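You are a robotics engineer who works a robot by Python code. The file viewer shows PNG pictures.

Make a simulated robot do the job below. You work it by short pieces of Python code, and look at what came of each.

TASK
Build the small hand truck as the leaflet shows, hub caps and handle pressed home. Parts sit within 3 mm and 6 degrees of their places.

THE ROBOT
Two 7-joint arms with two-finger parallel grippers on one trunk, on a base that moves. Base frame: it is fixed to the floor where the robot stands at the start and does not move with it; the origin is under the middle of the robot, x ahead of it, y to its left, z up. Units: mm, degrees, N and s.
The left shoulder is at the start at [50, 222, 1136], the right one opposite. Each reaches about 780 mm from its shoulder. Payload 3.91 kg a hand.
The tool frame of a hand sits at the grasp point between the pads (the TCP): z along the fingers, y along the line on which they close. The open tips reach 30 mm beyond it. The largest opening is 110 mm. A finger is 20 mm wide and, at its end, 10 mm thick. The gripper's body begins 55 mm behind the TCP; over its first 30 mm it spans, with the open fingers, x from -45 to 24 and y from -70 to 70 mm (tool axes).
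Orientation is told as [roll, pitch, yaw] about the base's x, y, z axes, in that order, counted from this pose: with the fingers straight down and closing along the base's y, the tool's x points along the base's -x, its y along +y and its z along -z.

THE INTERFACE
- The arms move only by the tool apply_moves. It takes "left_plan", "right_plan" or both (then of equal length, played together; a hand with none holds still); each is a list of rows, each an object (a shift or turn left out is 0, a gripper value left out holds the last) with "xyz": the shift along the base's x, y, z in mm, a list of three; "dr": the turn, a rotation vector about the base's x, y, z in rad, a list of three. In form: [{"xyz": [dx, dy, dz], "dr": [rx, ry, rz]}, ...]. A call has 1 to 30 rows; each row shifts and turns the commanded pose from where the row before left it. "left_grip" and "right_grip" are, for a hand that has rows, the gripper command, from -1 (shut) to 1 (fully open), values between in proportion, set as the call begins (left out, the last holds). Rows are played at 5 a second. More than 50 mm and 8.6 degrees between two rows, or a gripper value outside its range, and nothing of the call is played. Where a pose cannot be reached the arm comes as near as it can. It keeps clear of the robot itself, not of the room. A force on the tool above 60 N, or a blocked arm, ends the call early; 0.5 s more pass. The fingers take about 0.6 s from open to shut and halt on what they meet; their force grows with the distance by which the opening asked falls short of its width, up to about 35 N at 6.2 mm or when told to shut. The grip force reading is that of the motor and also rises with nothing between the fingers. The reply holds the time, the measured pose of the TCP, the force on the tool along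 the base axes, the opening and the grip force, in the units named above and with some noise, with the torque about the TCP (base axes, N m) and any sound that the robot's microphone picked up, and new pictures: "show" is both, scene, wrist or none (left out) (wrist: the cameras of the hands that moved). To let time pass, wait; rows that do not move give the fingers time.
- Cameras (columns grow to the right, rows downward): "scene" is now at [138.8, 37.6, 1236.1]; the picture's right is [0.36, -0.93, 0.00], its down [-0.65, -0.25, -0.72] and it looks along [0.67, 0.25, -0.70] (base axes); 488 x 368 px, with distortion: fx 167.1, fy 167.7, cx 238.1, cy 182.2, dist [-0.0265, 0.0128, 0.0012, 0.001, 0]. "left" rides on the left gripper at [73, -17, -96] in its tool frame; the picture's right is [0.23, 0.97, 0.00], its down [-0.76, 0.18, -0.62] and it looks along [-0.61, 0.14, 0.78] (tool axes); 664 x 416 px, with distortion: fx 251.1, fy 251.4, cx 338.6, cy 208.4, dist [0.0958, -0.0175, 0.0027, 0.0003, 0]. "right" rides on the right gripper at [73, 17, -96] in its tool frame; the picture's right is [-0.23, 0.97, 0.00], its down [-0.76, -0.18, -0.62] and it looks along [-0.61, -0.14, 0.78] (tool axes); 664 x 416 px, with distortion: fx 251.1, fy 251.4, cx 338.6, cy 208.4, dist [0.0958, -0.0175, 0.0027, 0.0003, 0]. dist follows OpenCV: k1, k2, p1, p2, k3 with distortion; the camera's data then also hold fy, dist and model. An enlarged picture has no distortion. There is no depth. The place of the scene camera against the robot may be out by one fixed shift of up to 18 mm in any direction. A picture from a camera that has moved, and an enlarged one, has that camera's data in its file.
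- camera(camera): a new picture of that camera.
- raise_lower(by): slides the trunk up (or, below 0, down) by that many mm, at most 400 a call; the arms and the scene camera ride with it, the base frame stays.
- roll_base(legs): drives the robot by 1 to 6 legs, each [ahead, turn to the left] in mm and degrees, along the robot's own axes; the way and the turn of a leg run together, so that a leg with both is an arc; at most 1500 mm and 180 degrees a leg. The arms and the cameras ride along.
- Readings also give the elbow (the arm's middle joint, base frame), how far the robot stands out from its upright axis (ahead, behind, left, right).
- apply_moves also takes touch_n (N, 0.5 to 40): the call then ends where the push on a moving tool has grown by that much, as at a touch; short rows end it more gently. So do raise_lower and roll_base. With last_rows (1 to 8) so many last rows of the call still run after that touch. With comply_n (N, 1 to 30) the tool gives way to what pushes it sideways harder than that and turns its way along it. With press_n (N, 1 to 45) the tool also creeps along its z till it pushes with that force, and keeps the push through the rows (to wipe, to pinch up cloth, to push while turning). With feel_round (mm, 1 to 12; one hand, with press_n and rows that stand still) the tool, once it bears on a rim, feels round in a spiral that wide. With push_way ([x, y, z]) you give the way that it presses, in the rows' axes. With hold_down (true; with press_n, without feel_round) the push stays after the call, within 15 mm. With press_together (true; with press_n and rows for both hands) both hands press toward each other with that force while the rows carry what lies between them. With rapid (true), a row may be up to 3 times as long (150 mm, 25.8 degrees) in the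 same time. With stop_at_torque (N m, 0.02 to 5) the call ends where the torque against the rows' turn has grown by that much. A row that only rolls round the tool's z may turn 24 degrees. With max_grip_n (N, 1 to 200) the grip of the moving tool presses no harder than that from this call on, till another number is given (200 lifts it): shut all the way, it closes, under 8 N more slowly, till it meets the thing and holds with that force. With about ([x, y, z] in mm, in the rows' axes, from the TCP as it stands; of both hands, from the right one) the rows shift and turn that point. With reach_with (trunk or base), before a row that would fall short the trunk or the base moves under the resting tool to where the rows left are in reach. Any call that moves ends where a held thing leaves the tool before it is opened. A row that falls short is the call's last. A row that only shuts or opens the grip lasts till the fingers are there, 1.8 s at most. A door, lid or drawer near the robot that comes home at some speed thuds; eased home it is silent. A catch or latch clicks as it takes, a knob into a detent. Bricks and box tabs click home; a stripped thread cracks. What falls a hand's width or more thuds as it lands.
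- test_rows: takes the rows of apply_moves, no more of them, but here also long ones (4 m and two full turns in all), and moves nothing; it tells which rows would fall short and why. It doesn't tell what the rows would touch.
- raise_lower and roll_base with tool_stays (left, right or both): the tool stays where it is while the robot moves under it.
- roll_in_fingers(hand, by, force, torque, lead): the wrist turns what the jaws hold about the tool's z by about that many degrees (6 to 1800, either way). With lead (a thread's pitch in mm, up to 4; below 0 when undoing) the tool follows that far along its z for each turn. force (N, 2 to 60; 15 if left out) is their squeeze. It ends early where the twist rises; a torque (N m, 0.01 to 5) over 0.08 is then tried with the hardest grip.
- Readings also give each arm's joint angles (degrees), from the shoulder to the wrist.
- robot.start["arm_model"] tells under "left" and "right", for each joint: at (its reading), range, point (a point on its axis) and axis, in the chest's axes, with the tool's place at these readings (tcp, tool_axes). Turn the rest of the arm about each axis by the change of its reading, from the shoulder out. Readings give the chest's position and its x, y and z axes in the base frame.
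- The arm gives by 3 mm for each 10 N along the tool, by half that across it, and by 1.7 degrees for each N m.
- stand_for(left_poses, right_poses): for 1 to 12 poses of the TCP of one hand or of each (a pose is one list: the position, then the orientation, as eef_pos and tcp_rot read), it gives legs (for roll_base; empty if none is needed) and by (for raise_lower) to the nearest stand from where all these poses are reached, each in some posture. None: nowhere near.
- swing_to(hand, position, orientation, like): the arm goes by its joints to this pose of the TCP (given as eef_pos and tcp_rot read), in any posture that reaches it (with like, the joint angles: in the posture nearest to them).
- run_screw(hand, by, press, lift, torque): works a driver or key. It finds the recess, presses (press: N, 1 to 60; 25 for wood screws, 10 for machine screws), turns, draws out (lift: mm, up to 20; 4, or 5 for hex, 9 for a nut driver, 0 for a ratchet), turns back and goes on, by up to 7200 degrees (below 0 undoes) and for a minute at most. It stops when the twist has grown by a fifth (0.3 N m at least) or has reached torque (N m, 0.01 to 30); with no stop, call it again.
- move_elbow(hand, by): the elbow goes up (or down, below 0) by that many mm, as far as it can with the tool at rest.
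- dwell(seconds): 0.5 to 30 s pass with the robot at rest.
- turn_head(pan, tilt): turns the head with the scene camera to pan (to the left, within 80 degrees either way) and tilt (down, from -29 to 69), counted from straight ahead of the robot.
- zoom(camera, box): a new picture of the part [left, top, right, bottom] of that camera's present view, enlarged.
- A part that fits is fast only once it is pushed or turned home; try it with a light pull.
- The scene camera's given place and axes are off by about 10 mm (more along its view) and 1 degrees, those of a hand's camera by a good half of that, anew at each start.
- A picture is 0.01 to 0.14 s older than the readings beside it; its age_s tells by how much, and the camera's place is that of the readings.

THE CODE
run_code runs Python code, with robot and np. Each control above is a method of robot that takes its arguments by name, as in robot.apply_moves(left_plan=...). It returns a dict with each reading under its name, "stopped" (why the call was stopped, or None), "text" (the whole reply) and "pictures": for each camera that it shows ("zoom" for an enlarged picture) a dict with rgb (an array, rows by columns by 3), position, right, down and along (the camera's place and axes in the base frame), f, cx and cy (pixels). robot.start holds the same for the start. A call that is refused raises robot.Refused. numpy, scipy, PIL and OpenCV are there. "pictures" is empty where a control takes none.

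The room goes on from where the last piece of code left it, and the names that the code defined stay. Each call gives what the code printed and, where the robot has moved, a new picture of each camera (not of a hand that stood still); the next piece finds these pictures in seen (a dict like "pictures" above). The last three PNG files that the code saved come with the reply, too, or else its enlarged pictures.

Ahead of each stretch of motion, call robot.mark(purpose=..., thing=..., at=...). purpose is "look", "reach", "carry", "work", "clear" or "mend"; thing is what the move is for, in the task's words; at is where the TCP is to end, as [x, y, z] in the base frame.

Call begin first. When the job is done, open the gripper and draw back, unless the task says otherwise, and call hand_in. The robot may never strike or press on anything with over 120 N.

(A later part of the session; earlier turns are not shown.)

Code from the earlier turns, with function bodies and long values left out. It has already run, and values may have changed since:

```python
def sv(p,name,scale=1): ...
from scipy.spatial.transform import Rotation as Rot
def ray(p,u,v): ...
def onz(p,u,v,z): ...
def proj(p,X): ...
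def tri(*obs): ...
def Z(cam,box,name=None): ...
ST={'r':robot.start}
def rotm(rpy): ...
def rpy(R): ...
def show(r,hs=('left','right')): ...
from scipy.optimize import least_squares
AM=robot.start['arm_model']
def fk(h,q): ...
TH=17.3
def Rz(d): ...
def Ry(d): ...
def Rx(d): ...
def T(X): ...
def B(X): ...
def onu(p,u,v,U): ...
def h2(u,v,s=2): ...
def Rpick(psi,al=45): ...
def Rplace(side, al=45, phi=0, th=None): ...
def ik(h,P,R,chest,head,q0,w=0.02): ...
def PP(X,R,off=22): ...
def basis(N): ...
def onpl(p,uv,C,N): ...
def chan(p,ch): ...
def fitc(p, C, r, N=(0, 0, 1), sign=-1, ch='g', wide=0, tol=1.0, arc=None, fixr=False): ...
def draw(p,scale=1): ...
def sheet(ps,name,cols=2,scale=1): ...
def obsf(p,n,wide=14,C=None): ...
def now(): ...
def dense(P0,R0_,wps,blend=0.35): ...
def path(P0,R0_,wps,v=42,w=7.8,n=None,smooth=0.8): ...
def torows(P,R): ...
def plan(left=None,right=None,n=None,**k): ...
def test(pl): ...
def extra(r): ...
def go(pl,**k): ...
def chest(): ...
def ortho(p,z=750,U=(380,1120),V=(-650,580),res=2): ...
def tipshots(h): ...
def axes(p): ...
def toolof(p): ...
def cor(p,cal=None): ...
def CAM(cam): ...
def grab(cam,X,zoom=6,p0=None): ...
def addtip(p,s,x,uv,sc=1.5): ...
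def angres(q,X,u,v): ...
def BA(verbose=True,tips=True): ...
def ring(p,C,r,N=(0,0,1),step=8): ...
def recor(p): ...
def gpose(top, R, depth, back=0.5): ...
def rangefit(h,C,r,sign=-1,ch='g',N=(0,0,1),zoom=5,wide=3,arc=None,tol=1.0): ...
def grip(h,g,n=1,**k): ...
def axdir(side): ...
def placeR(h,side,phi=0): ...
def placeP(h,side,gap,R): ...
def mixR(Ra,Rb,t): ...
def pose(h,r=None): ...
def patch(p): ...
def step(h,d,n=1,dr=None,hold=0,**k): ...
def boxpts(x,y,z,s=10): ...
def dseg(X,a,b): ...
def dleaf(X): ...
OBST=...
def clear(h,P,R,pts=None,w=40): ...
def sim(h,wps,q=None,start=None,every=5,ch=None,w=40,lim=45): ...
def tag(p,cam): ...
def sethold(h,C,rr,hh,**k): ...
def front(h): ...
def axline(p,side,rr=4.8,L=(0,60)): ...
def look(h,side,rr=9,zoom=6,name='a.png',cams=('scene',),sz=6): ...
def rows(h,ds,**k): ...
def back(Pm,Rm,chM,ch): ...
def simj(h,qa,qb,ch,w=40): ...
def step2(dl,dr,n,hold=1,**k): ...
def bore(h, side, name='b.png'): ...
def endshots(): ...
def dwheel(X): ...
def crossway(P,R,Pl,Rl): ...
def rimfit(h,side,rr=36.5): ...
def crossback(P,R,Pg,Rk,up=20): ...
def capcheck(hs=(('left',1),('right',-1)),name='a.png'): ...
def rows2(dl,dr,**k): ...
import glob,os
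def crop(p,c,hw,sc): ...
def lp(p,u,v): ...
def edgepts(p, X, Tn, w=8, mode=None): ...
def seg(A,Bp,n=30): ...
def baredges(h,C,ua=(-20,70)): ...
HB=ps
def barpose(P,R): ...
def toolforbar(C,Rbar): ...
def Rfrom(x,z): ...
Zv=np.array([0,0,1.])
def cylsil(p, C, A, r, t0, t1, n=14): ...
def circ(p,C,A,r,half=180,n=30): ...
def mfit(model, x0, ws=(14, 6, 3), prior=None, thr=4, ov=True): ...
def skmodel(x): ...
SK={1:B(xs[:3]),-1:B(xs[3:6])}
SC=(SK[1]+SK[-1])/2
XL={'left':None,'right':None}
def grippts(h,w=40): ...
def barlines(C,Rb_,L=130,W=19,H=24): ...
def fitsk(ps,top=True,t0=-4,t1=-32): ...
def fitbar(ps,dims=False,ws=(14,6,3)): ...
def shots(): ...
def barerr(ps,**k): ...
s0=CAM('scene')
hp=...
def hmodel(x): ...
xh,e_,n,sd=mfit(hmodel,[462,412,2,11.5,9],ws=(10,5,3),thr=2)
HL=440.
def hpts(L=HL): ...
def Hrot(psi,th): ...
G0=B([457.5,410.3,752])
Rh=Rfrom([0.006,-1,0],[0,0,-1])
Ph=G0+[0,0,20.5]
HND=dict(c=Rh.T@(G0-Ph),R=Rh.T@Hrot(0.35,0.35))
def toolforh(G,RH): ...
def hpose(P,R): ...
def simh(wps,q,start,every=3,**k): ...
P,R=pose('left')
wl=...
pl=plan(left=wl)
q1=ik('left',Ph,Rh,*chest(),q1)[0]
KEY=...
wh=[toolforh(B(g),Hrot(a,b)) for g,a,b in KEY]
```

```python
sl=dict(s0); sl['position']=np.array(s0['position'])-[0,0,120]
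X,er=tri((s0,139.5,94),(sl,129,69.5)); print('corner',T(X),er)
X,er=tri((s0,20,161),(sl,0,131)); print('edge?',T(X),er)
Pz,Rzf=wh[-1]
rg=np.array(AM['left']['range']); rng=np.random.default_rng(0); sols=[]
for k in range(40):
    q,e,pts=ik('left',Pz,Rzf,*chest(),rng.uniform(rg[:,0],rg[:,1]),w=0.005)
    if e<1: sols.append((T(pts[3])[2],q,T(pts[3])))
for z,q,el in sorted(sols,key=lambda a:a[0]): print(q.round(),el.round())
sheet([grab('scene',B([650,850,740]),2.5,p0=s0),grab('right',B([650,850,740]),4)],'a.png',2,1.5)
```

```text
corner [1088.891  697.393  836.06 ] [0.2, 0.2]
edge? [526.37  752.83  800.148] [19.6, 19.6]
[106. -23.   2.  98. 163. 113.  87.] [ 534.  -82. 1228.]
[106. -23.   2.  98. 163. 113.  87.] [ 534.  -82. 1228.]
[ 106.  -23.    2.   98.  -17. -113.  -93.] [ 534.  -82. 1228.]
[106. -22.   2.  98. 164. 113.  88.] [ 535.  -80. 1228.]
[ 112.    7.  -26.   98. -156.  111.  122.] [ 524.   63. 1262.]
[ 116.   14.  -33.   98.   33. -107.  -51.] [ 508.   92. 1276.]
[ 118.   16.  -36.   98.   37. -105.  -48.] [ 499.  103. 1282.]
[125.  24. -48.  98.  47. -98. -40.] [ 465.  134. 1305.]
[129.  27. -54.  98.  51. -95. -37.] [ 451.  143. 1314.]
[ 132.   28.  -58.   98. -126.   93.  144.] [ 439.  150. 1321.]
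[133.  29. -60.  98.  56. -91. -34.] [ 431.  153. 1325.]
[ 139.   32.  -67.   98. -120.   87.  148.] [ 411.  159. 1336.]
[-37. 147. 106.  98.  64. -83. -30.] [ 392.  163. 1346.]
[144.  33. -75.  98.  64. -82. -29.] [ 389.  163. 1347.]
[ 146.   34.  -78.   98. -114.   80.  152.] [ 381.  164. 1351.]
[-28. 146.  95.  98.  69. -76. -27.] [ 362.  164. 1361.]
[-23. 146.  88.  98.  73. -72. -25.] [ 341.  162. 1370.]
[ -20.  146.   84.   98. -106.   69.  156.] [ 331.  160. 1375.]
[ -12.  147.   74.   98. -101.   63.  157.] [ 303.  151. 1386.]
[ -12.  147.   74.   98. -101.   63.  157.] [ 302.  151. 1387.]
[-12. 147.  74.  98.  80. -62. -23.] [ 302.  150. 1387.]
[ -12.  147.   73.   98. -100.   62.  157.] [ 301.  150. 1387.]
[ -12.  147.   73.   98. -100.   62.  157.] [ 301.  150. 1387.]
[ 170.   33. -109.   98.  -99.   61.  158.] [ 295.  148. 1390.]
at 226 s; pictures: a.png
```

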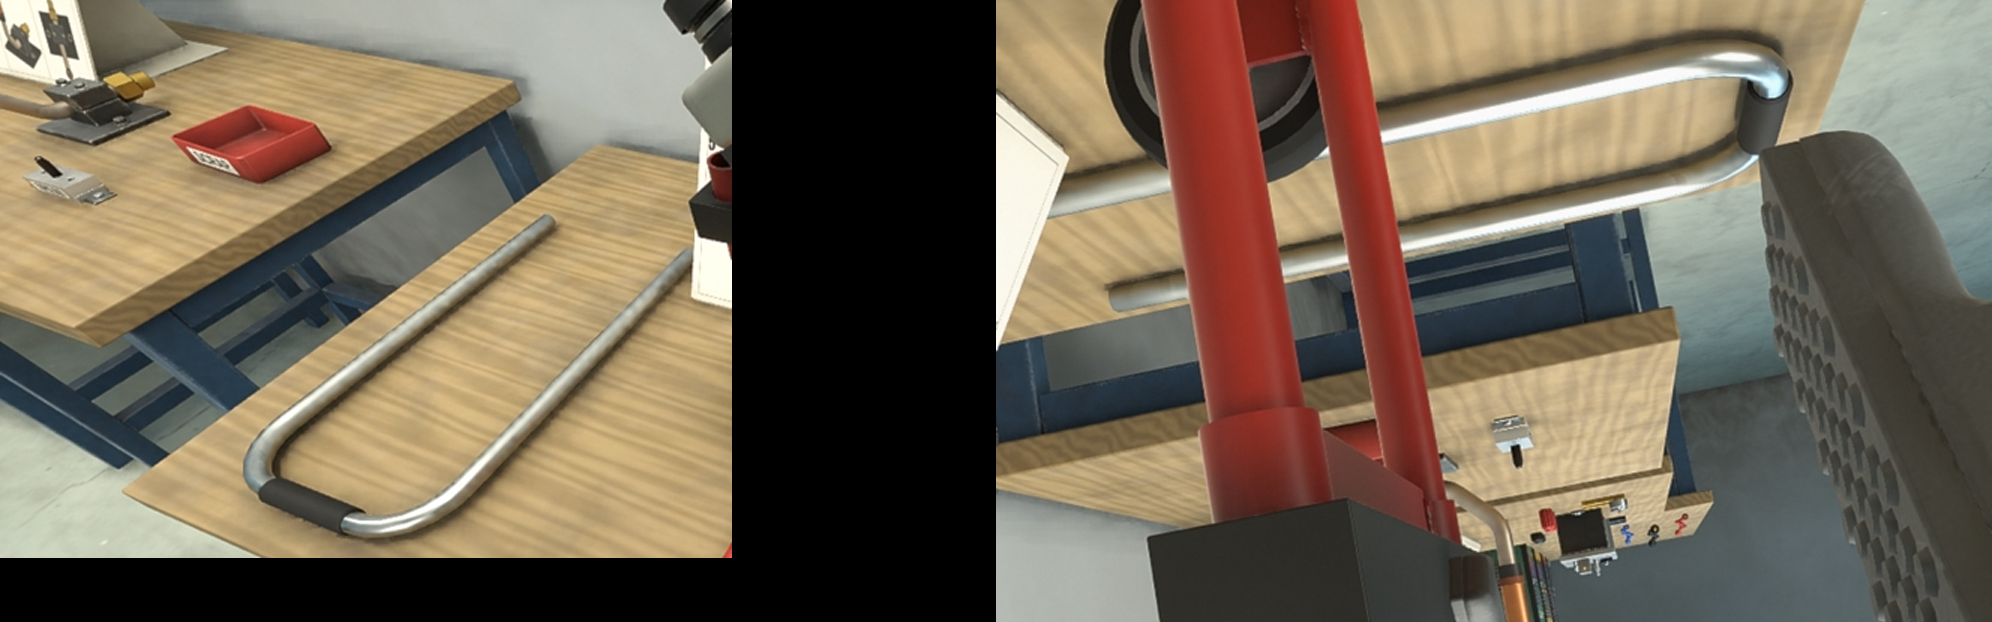

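```python
a_=grab('scene',B([650,850,740]),2.5,p0=s0); b_=grab('right',B([650,850,740]),4)
X,er=tri((a_,77/1.5,327/1.5),(b_,683/1.5,338/1.5)); print('corner',T(X),er); NB=T(X)
X,er=tri((a_,39/1.5,157/1.5),(b_,523/1.5,465/1.5)); print('switch top',T(X),er)
from scipy.interpolate import CubicSpline
import time
def dbox(X,lo,hi):
    d=np.maximum(np.array(lo)-X,X-np.array(hi)); return np.linalg.norm(np.maximum(d,0),axis=1)+np.minimum(d.max(1),0)
dbench2=lambda X:np.minimum(dbox(X,[NB[0],NB[1],0],[1200,2000,NB[2]]),dbox(X,[NB[0]+60,NB[1]+70,0],[1200,2000,NB[2]+60]))
dtab=lambda X:dbox(X,[412,-640,0],[1105,565,740])
dframe=lambda X:dbox(X,[630,-205,740],[670,55,1046])
HL=437.; Hs=hpts(HL)[::2]; Hs=np.vstack([Hs,[[HL,110,0],[HL,-110,0]]])
c,hd=chest(); Rc=Rz(hd)
def state(q):
    p,Rl,pts=fk('left',q); P=Rc@p+c; R=Rc@Rl; pt=T(pts@Rc.T+c); G,RH=hpose(P,R); X=T(G+Hs@RH.T)
    d=dict(table=dtab(X).min()-9,leaf=dleaf(X).min()-9,frame=dframe(X).min()-9,bench2=dbench2(X).min()-9,fore=dseg(X,pt[3],pt[5]).min()-50,upper=dseg(X,pt[1],pt[3]).min()-65,head=dseg(X,[260,-228,700],[300,-210,1300]).min()-170)
    return P,R,RH,d,pt
Pe,Re=toolforh(B([648,-55,1045+HL+45]),Hrot(180.2,90))
qs=np.array(q1); qe=ik('left',Pe,Re,c,hd,[142,33,-72,98,-116,83,150])[0]; print(qs.round(),qe.round())
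NK=7; NS=25; ts=np.linspace(0,1,NS)
def traj(x): return CubicSpline(np.linspace(0,1,NK),np.vstack([qs,x.reshape(-1,7),qe]),bc_type='natural')(ts)
def res(x):
    Q=traj(x); S=[state(q) for q in Q]; o=[]
    Ps=np.array([s[0] for s in S]); Rs=Rot.from_matrix([s[1] for s in S]); w=(Rs[1:]*Rs[:-1].inv()).as_rotvec()*57.3
    o+=[np.diff(Ps,axis=0).ravel()/42,w.ravel()/7.5,np.diff(Q,axis=0).ravel()/25,np.diff(Ps,2,axis=0).ravel()/15,np.diff(w,axis=0).ravel()/3]
    o+=[np.maximum(0,Q-(rg[:,1]-16)).ravel()/2,np.maximum(0,rg[:,0]+16-Q).ravel()/2]
    for i,s in enumerate(S):
        need=dict(table=min(60,i*16-2),leaf=min(80,30+10*i),frame=40,bench2=75,fore=80,upper=80,head=80)
        o.append([max(0,need[k]-s[3][k])/6 for k in need]); o.append([0.5*np.hypot(*s[2][:2,0])])
    return np.concatenate(o)
x0=np.array([qs+(qe-qs)*t for t in np.linspace(0,1,NK)[1:-1]]).ravel()
t0=time.time(); s=least_squares(res,x0,max_nfev=25,x_scale=10,diff_step=1e-4); print(s.cost,time.time()-t0); XO=s.x
def report(Q):
    for q in Q:
        P,R,RH,d,pt=state(q); A=T(RH[:,0]); print(q.round(),'tcp',T(P).round(),'psi %.0f dip %.0f roll %.0f'%(np.degrees(np.arctan2(A[1],A[0])),-np.degrees(np.arcsin(A[2])),np.degrees(np.arcsin(RH[2,1]))),{k:round(v) for k,v in d.items() if v<110})
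report(traj(XO))
```

```text
corner [509.933 727.378 819.581] [0.1, 0.1]
switch top [ 668.045 1014.459  862.14 ] [0.8, 0.8]
[  98.   89. -134.   76.  -80.   55. -113.] [ 144.   33.  -71.   92. -115.   82.  144.]
29.933369404030906 5.680514097213745
[  98.   89. -134.   76.  -80.   55. -113.] tcp [457. 410. 773.] psi 0 dip 0 roll 0 {'table': 0, 'leaf': 38}
[ 101.   91. -130.   78.  -79.   63. -106.] tcp [468. 392. 799.] psi 7 dip 1 roll -5 {'table': 16, 'leaf': 63}
[ 105.   92. -127.   81.  -78.   71.  -99.] tcp [477. 374. 828.] psi 14 dip 2 roll -9 {'table': 31, 'leaf': 86}
[ 107.   94. -123.   83.  -76.   77.  -91.] tcp [484. 356. 859.] psi 20 dip 3 roll -13 {'table': 46, 'leaf': 107}
[ 110.   96. -119.   86.  -74.   83.  -82.] tcp [491. 338. 891.] psi 26 dip 5 roll -16 {'table': 60, 'bench2': 102}
[ 112.   97. -115.   89.  -71.   88.  -73.] tcp [497. 318. 924.] psi 32 dip 8 roll -20 {'table': 73, 'bench2': 92}
[ 114.   98. -111.   92.  -68.   91.  -62.] tcp [504. 298. 957.] psi 38 dip 10 roll -23 {'table': 83, 'bench2': 89}
[ 115.   98. -107.   94.  -64.   93.  -51.] tcp [510. 277. 991.] psi 44 dip 14 roll -26 {'table': 90, 'bench2': 93}
[ 117.   99. -103.   97.  -60.   94.  -40.] tcp [ 516.  257. 1026.] psi 50 dip 17 roll -28 {'table': 94, 'bench2': 103}
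[ 119.   99. -100.  100.  -57.   94.  -28.] tcp [ 522.  237. 1060.] psi 55 dip 20 roll -29 {'table': 94}
[121.  98. -96. 102. -53.  93. -16.] tcp [ 527.  218. 1094.] psi 60 dip 24 roll -31 {'table': 96}
[123.  97. -93. 104. -51.  91.  -5.] tcp [ 531.  198. 1129.] psi 66 dip 28 roll -31 {'table': 103}
[125.  96. -90. 106. -50.  89.   7.] tcp [ 536.  180. 1163.] psi 71 dip 32 roll -31 {}
[127.  94. -86. 108. -49.  86.  20.] tcp [ 540.  161. 1197.] psi 77 dip 36 roll -30 {}
[129.  91. -83. 109. -50.  83.  32.] tcp [ 543.  142. 1230.] psi 82 dip 40 roll -29 {}
[130.  88. -80. 110. -52.  81.  45.] tcp [ 546.  123. 1263.] psi 88 dip 44 roll -28 {}
[132.  84. -76. 111. -55.  79.  58.] tcp [ 549.  103. 1296.] psi 93 dip 48 roll -26 {}
[134.  79. -74. 110. -59.  78.  71.] tcp [ 551.   82. 1329.] psi 99 dip 52 roll -23 {}
[136.  73. -71. 110. -64.  78.  83.] tcp [ 553.   61. 1361.] psi 104 dip 57 roll -21 {}
[138.  67. -69. 108. -71.  78.  96.] tcp [ 558.   41. 1393.] psi 111 dip 61 roll -18 {'head': 106}
[140.  61. -68. 106. -78.  79. 107.] tcp [ 567.   21. 1423.] psi 117 dip 66 roll -15 {'head': 104}
[141.  54. -68. 103. -86.  80. 117.] tcp [ 580.    3. 1451.] psi 124 dip 72 roll -11 {'head': 109}
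[142.  47. -69. 100. -95.  80. 127.] tcp [ 596.  -15. 1478.] psi 131 dip 77 roll -8 {'frame': 88}
[ 143.   40.  -70.   96. -105.   81.  136.] tcp [ 613.  -34. 1503.] psi 138 dip 83 roll -4 {'frame': 38}
code147:34: RuntimeWarning: invalid value encountered in arcsin
  P,R,RH,d,pt=state(q); A=T(RH[:,0]); print(q.round(),'tcp',T(P).round(),'psi %.0f dip %.0f roll %.0f'%(np.degrees(np.arctan2(A[1],A[0])),-np.degrees(np.arcsin(A[2])),np.degrees(np.arcsin(RH[2,1]))),{k:round(v) for k,v in d.items() if v<110})
[ 144.   33.  -71.   92. -115.   82.  144.] tcp [ 628.  -55. 1527.] psi -31 dip nan roll 0 {'frame': 35}
at 226 s; pictures: 809_zoom.png, 811_zoom.png
```

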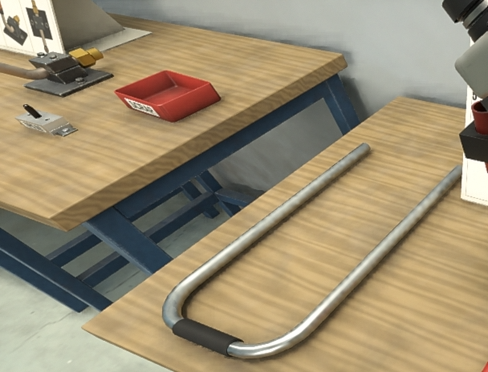

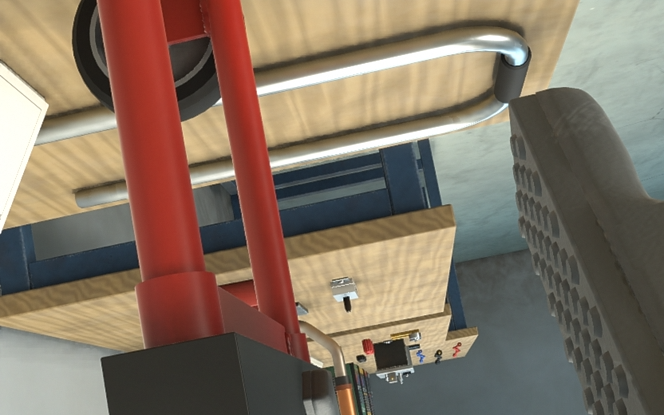

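```python
P,R=pose('left')
robot.mark(purpose='clear',thing='cross bar',at=[float(x) for x in P+B([0,12,45])])
r=grip('left',0.05)
P,R=pose('left')
wl=[(P+B([0,8,45]),R,25),(B([615,45,1125]),mixR(R,Rh,0.05)),(B([520,270,1020]),mixR(R,Rh,.45)),(Ph+B([0,-15,90]),mixR(R,Rh,.95)),(Ph+[0,0,40],Rh,22)]
pl=plan(left=wl); test(pl)
if r['left_grip_width']>50:
    robot.mark(purpose='reach',thing='handle',at=[float(x) for x in Ph])
    r=go(pl)
    s0=CAM('scene'); p=grab('left',G0,1.8); ring(p,G0,12)
    sheet([p,grab('scene',G0,5,p0=s0),grab('scene',SC-[0,0,30],3,p0=s0),grab('right',SK[-1]-[0,0,30],4)],'a.png',2,1.4)
```

```text
>> stops so far: 1
t 226.6 stopped: None
  left [639.4, 132.3, 1036.5] [-0.5, 36.1, 107.6] F [0.4, -0.1, -0.2] T [0.02, 0.01, 0.01] w 58.3 gf 0.1 q [109.5, 49.4, -104.7, 103.7, -50.2, 62.7, -52.3]
rows {'left_plan': 20}
every row is in reach
  >> stops so far: 1
t 231.0 stopped: None
  left [315.5, 528.1, 810.4] [0.0, 0.1, 107.4] F [0.2, 0.0, 1.0] T [-0.02, -0.03, -0.01] w 58.3 gf 0.0 q [98.6, 93.3, -124.0, 79.6, -85.4, 64.8, -112.1]
at 231 s; pictures: scene, left, a.png
```

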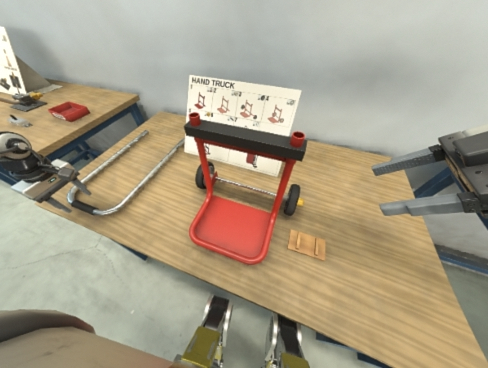

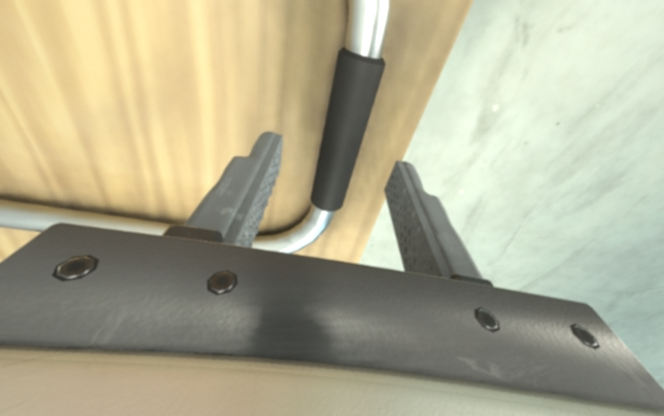

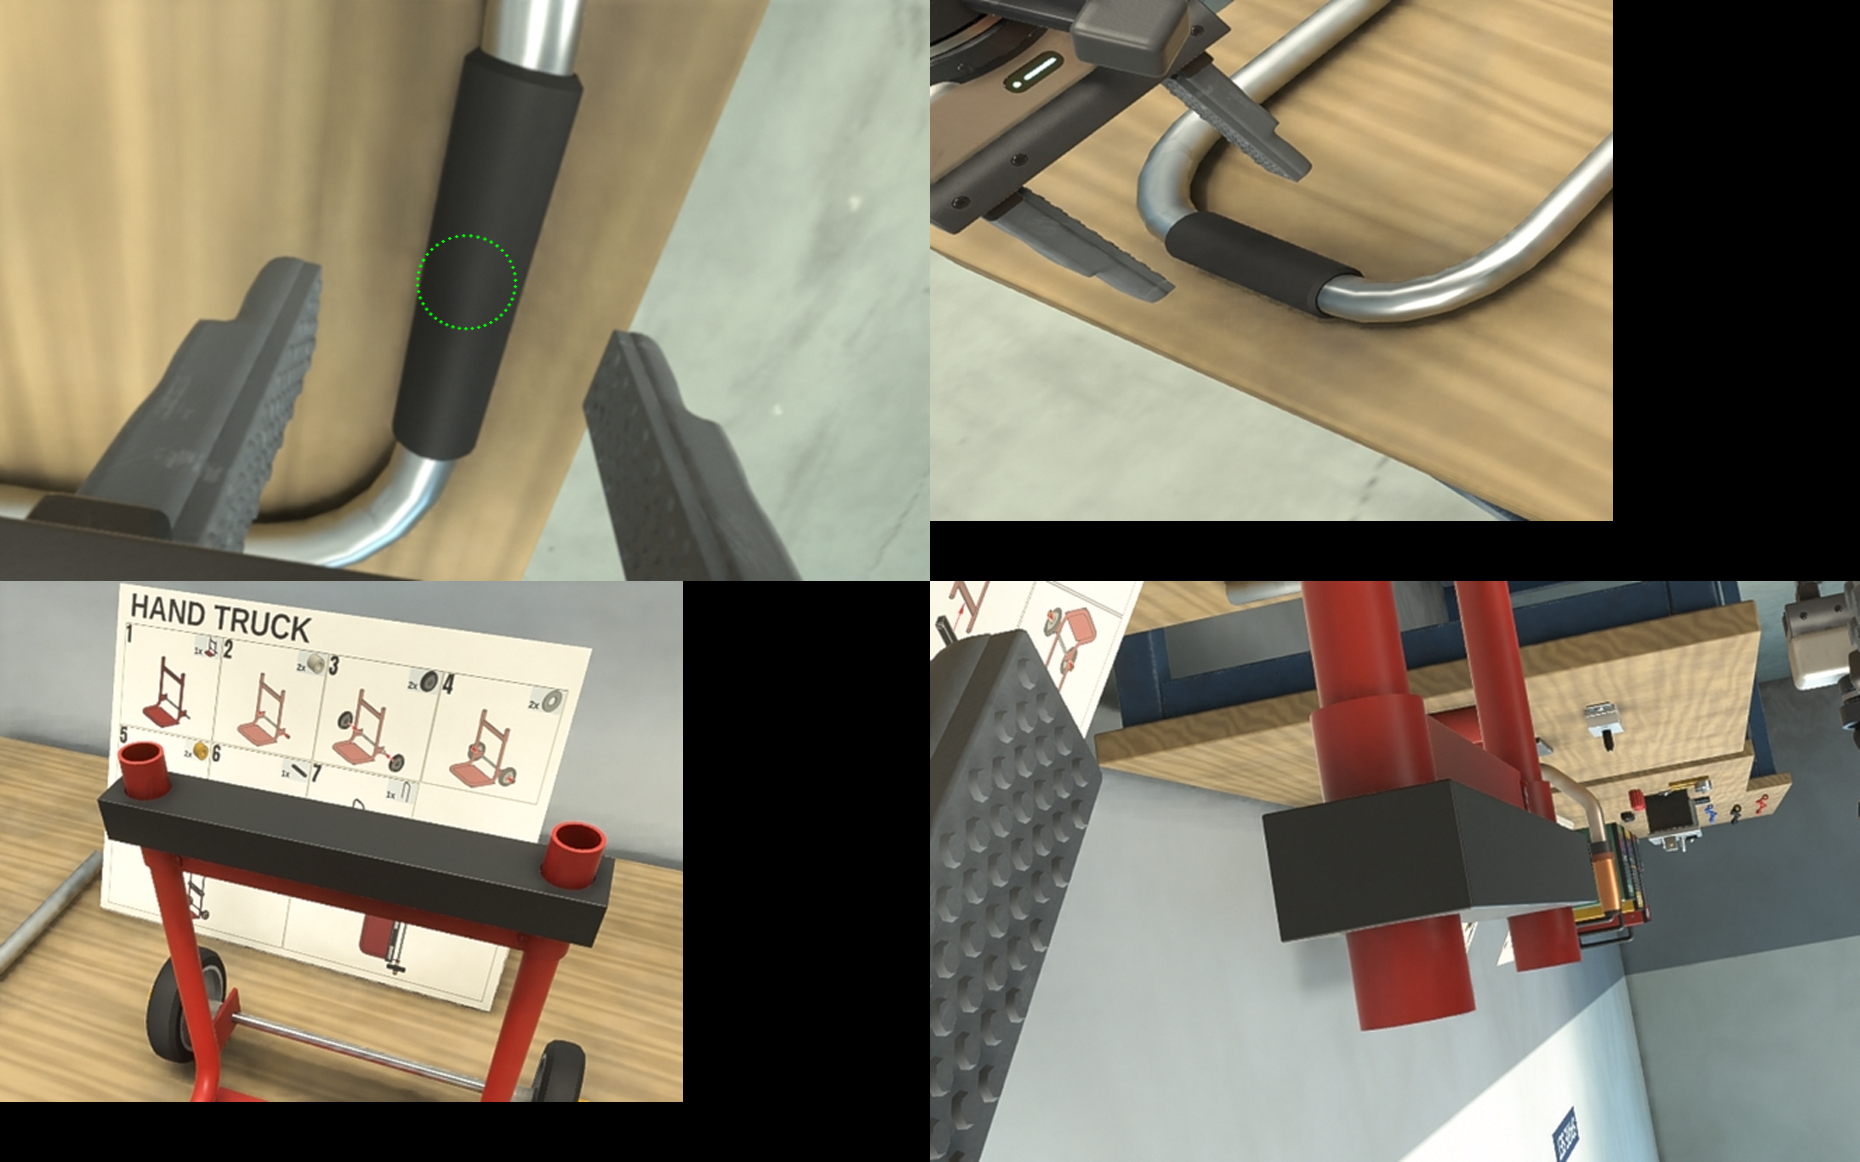

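```python
p['ov']=[]
def gmodel(x):
    G=B([x[0],x[1],751.5]); Y=B([-x[2]/100,1,0]); Y/=np.linalg.norm(Y)
    return [(p,*cylsil(p,G,Y,x[3],-45,45,24),None),(p,*circ(p,G+Y*x[4],Y,x[3],45,10),None),(p,*circ(p,G-Y*x[4],Y,9.0,60,10),None)]
xg,e_,n,sd=mfit(gmodel,[457,410.3,0.6,11.5,49],ws=(10,5,3)); print(xg,e_,n,sd)
G0=B([xg[0],xg[1],751.5]); P,R=pose('left'); d=T(G0+[0,0,20.3]-P); print(d)
assert abs(d[0])<5 and abs(d[1])<5
r=rows('left',[d*[.5,.5,.2],d*[.4,.4,.35],d*[.1,.1,.25],d*[0,0,.13],d*[0,0,.07],[0,0,0]],left_grip=-0.25)
p2=grab('left',G0,1.8); ring(p2,G0,11.5)
sheet([p,p2,grab('scene',G0,6),grab('right',G0,6)],'a.png',2,1.4)
```

```text
[456.271 409.182   0.916  12.479  47.368] 0.024 68 [0.026 0.08  0.094 0.026 0.08 ]
[ -1.999  -1.205 -38.6  ]
  >> stops so far: 1
t 232.2 stopped: None
  left [312.8, 527.3, 772.6] [0.0, 0.1, 107.4] F [-0.4, -0.6, 0.0] T [-0.02, -0.01, -0.01] w 41.1 gf 0.0 q [93.0, 89.0, -128.3, 76.0, -80.0, 55.8, -113.6]
  moved [ -2.8   0.  -37.8] F [-0.6 -0.5  0. ]
at 232 s; pictures: scene, left, a.png
```

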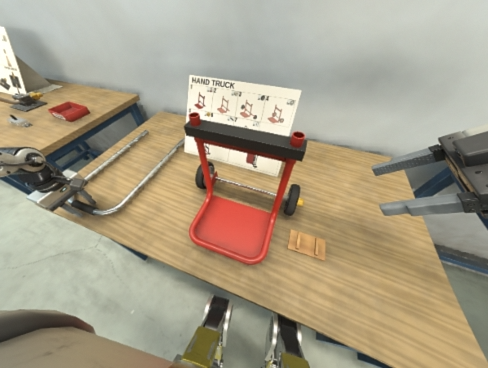

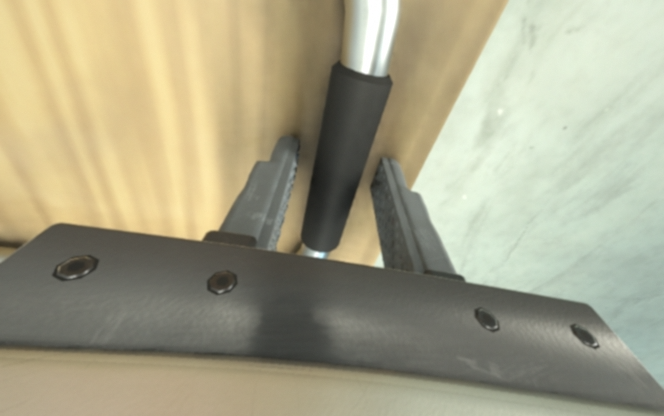

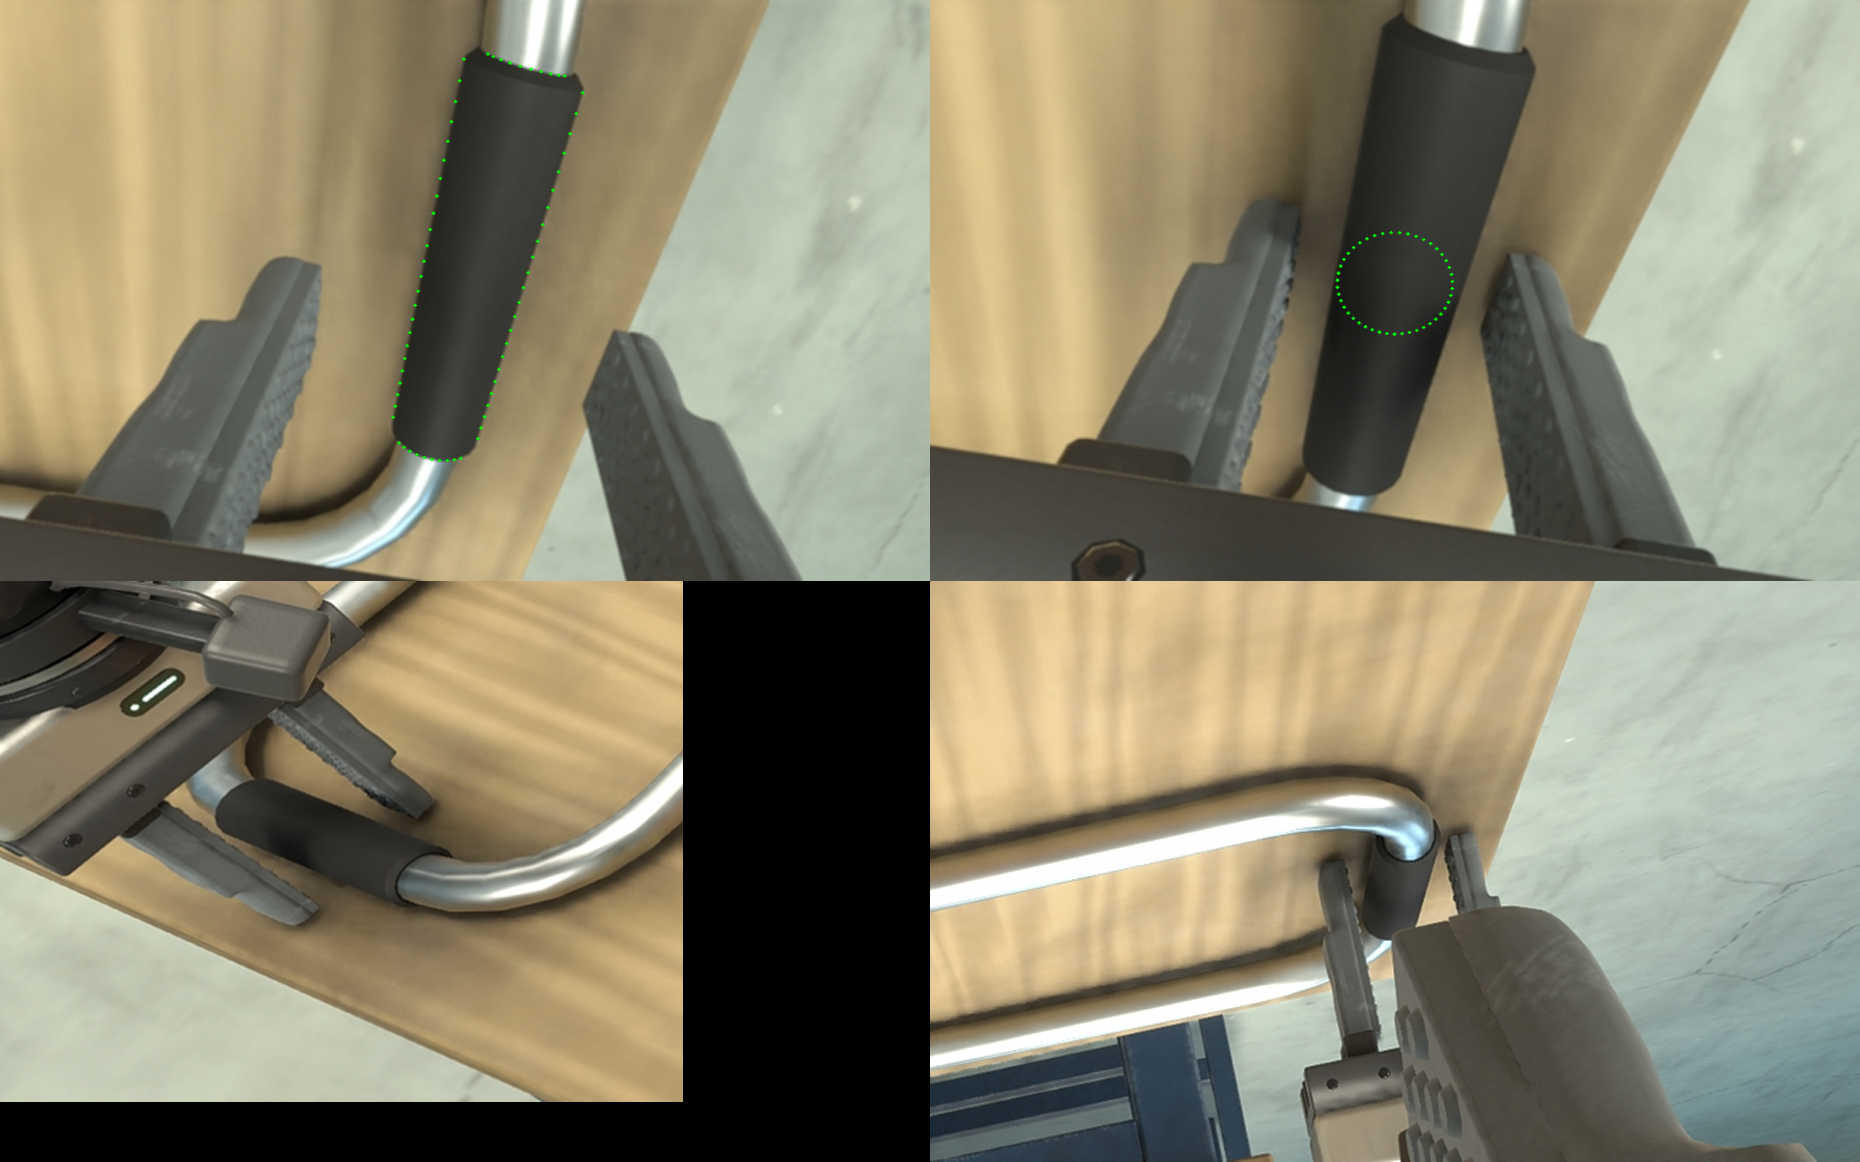

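```python
r=rows('left',[[0.3,-0.7,-1.2],[0,0,0],[0,0,0]],left_grip=-1)
P,R=pose('left'); print(T(P))
p=grab('left',G0,1.8)
def gmodel(x):
    G=B([x[0],x[1],752.3]); Y=B([-x[2]/100,1,0]); Y/=np.linalg.norm(Y)
    return [(p,*cylsil(p,G,Y,x[3],-45,-15,24),None),(p,*circ(p,G+Y*x[4],Y,x[3],45,10),None),(p,*circ(p,G-Y*(x[4]+1),Y,9.0,60,10),None)]
xg,e_,n,sd=mfit(gmodel,xg,ws=(10,5,3)); print(xg,e_,n,sd)
G0=B([xg[0],xg[1],752.3]); HND=dict(c=R.T@(G0-P),R=R.T@Hrot(0.35,0.42)); print(HND['c'])
pg0=p
if 20<r['left_grip_width']<26:
    robot.mark(purpose='carry',thing='handle',at=[float(x) for x in toolforh(B([650.4,-75,1045+HL+12]),Hrot(180.2,90))[0]])
    r=rows('left',[[0,0,4],[0,0,7],[0,0,7],[0,0,4]]+[[0,0,0]]*3); print('torque',T(r['left_torque']))
    s0=CAM('scene'); G,RH=hpose(*pose('left'))
    qs_=[grab('scene',G+RH@[380,0,0],5,p0=s0),grab('left',G,1.8),grab('right',G+RH@[400,0,0],6)]
    for q in qs_: q['ov']=[proj(q,G+hpts(HL)@RH.T)]
    sheet([p]+qs_,'a.png',2,1.4)
```

```text
>> stops so far: 1
t 232.9 stopped: None
  left [313.4, 525.6, 772.7] [0.0, 0.1, 107.5] F [-1.2, 1.4, 0.6] T [-0.06, 0.01, 0.03] w 24.4 gf 34.7 q [93.0, 89.0, -128.3, 76.3, -80.2, 55.8, -113.3]
  moved [ 0.1 -1.8  0.1] F [-0.7  1.7  0.6]
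[455.522 408.625 772.7  ]
[455.603 409.401   0.732  12.518  46.829] 0.022 68 [0.065 0.057 0.189 0.023 0.058]
[-0.811 -0.083 20.399]
  >> stops so far: 1
t 234.7 stopped: None
  left [314.1, 526.6, 794.2] [-0.4, 0.2, 107.4] F [-0.9, -0.1, -3.8] T [0.13, 0.16, -0.03] w 24.4 gf 34.6 q [95.1, 92.1, -124.7, 79.1, -83.8, 60.8, -112.1]
  moved [ 1.   0.7 21.5] F [-0.9  0.2 -3.8]
torque [ 0.172  0.114 -0.03 ]
at 235 s; pictures: scene, left, a.png
```

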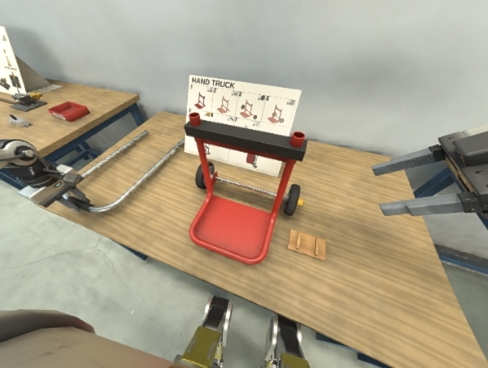

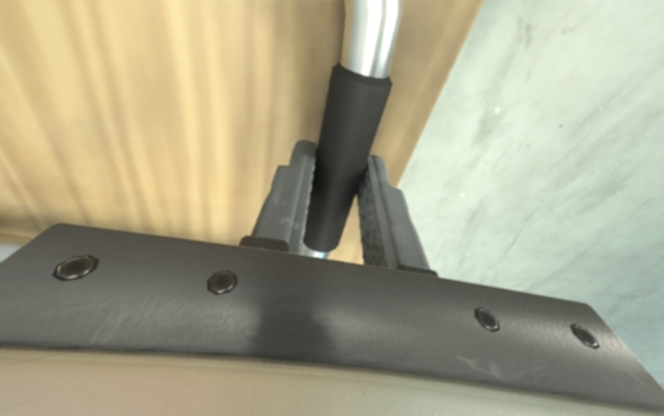

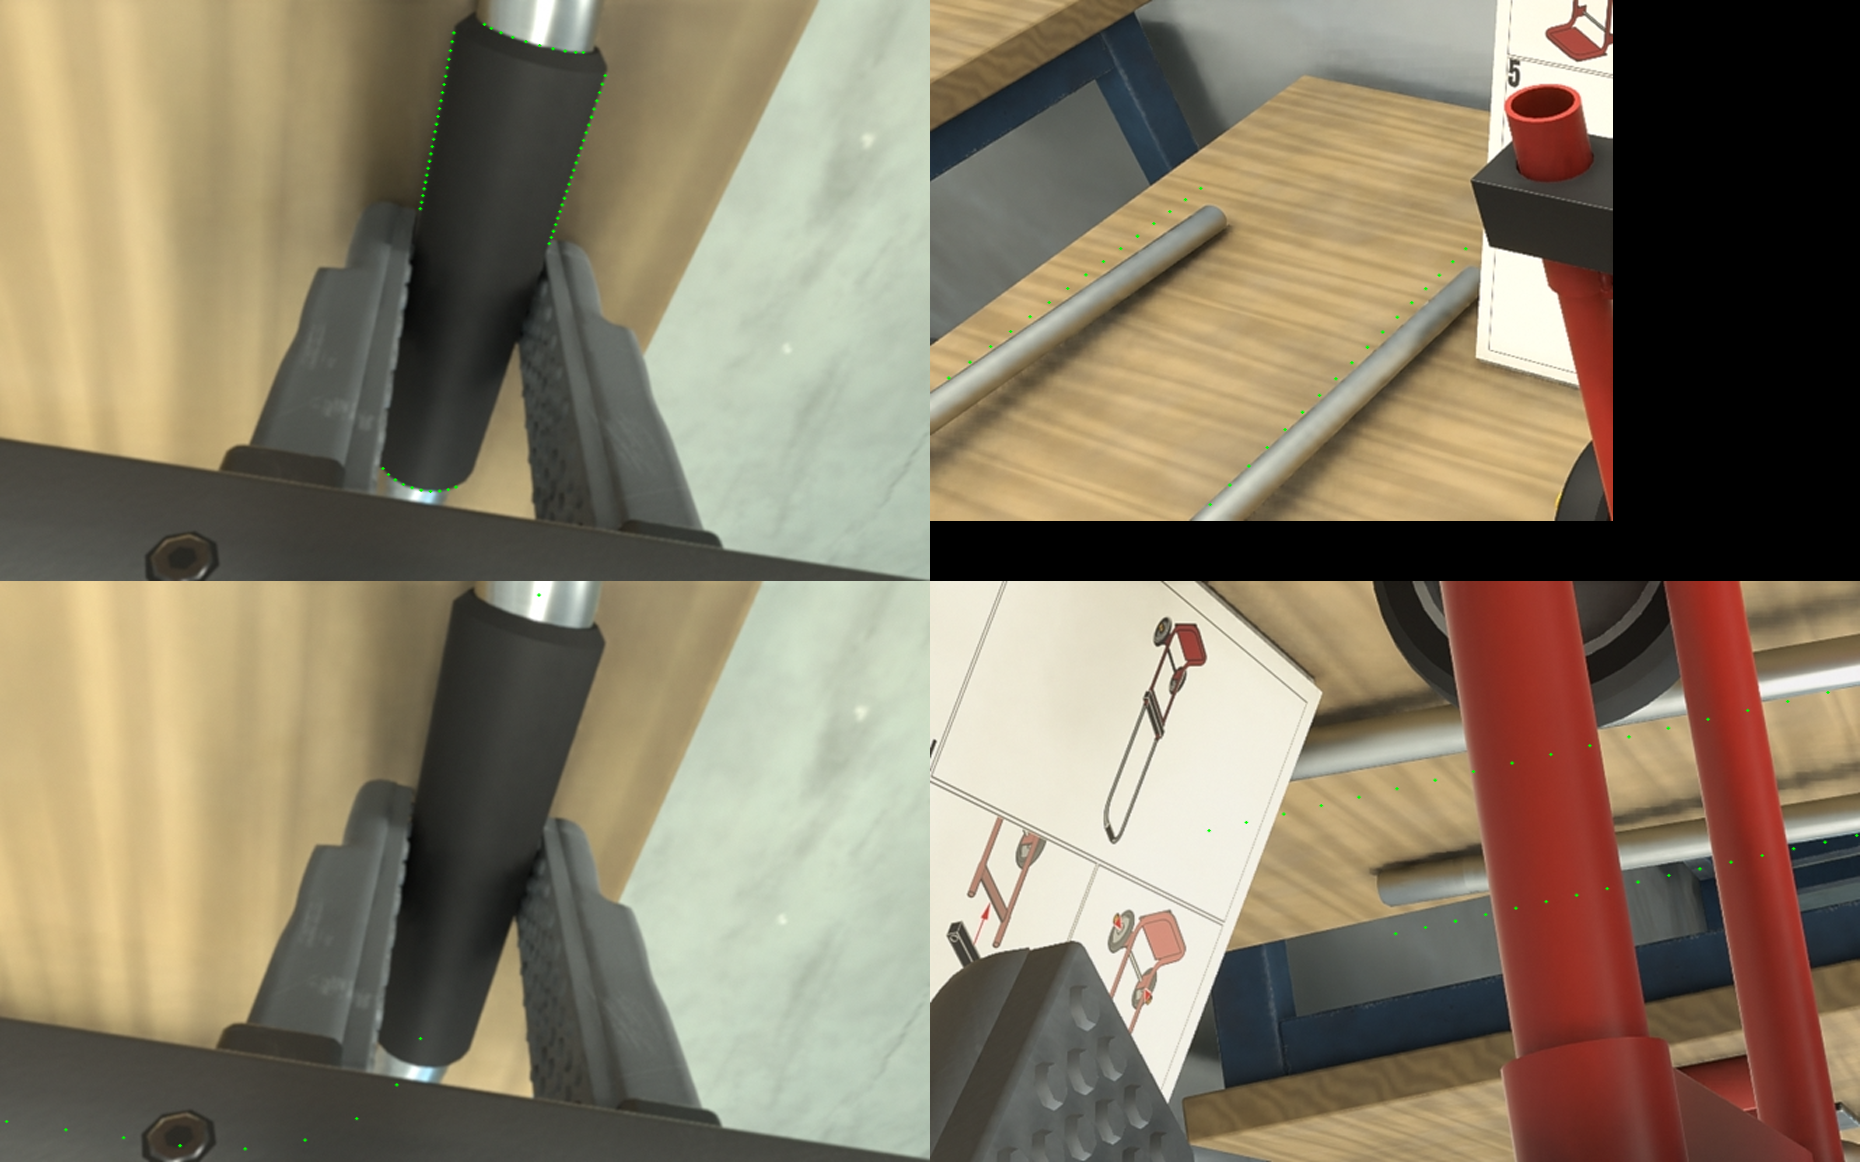

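```python
r=robot.dwell(seconds=1.0); ST['r']=r; print('F',T(r['left_force']),'T',T(r['left_torque']),r['left_tcp_rot'],r['left_grip_width'])
def inhand(name=None):
    P,R=pose('left'); G,RH=hpose(P,R); p=grab('left',G,1.25)
    def m(x):
        Gc=P+R@np.array(x[:3]); Y=-(R@np.array([1,x[3]/100,x[4]/100])); Y/=np.linalg.norm(Y)
        return [(p,*cylsil(p,Gc,Y,12.518,-44,-15,24),None),(p,*circ(p,Gc+Y*46.83,Y,12.518,45,10),None),(p,*circ(p,Gc-Y*47.83,Y,9.0,60,10),None)]
    x,e_,n,sd=mfit(m,np.r_[HND['c'],0,0],ws=(12,5,3)); print('in hand',x.round(2),e_,n,sd.round(2)); return x,p
x,p=inhand(); print(HND['c'])
sheet([p],'a.png',1,1.5)
```

```text
F [-1.617  0.189 -3.9  ] T [-0.266 -0.148 -0.12 ] [-0.4, 0.1, 107.4] 24.4
in hand [-0.94 -0.11 21.4  -0.52  0.53] 0.009 68 [0.08 0.07 0.16 0.22 0.31]
[-0.811 -0.083 20.399]
at 236 s; pictures: scene, a.png
```

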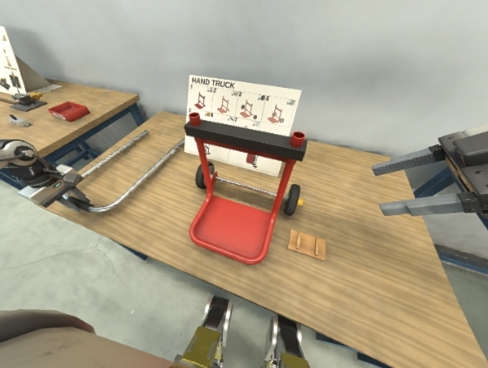

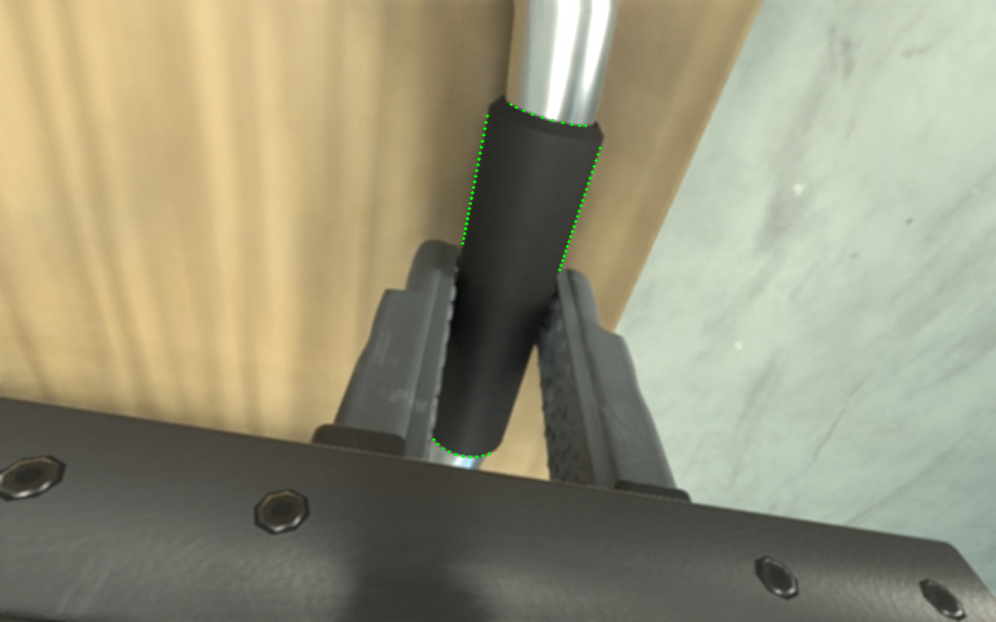

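```python
rr=robot.camera(camera='left'); print([k for k in rr.keys()])
x,p=inhand()
for i in range(3):
    r=robot.dwell(seconds=0.5); ST['r']=r; print(r['time'],'F',T(r['left_force']),'T',T(r['left_torque']),r['left_tcp_rot'],r['left_grip_width'],r['left_gripper_force'])
x,p=inhand()
print(r['text'][:900])
```

```text
['stopped', 'text', 'taken', 'pictures']
in hand [-0.91 -0.11 21.35 -0.55  0.45] 0.004 68 [0.08 0.07 0.16 0.21 0.31]
236.2 F [-0.255 -1.492 -4.   ] T [0.215 0.017 0.02 ] [-0.4, -0.1, 107.3] 24.4 35.2
236.7 F [-0.662 -0.108 -3.3  ] T [ 0.245 -0.055  0.14 ] [-0.4, 0.1, 107.5] 24.4 35.2
237.2 F [-1.08   0.232 -4.7  ] T [0.186 0.026 0.12 ] [-0.4, 0.1, 107.5] 24.4 34.6
in hand [-1.02 -0.1  21.4  -0.3   0.71] 0.004 68 [0.08 0.07 0.16 0.23 0.31]
time: 237.2
left_eef_pos: [314.1, 525.8, 793.9]
left_tcp_rot: [-0.4, 0.1, 107.5]
left_force: [-1.1, -0.1, -4.7]
left_mean force: [-0.7, 0.46, -3.6]
left_torque: [0.17, 0.08, 0.12]
left_grip_width: 24.4
left_gripper_force: 34.6
left_joint angles: [95.1, 92.3, -124.6, 79.4, -84.2, 60.7, -111.8]
left_elbow: [130.1, 348.3, 1123.2]
right_eef_pos: [686.7, -155.7, 1020.6]
right_tcp_rot: [0.1, -44.8, 107.5]
right_force: [-0.7, 0.2, -0.1]
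right_mean force: [0.06, -0.18, -0.13]
right_torque: [0.03, 0.02, 0.01]
right_grip_width: 77.2
right_gripper_force: 0.0
right_joint angles: [83.1, 78.7, -77.5, 127.9, -60.5, 58.6, 140.3]
right_elbow: [630.2, -554.8, 1128.3]
trunk travel left (down, up): [-375.0, 107.0]
robot x, y, heading: [299.8, -140.9, 24.9]
stands out: [402.0, 293.0, 649.0, 574.0]
chest position: [299.1, -145.8, 1133.2]
chest axes: [[0.9064, 0.4225, -0.0001], [-0.4225, 0.9064, -0.0004], [0.0
at 237 s; pictures: scene, 848_zoom.png, 853_zoom.png
```

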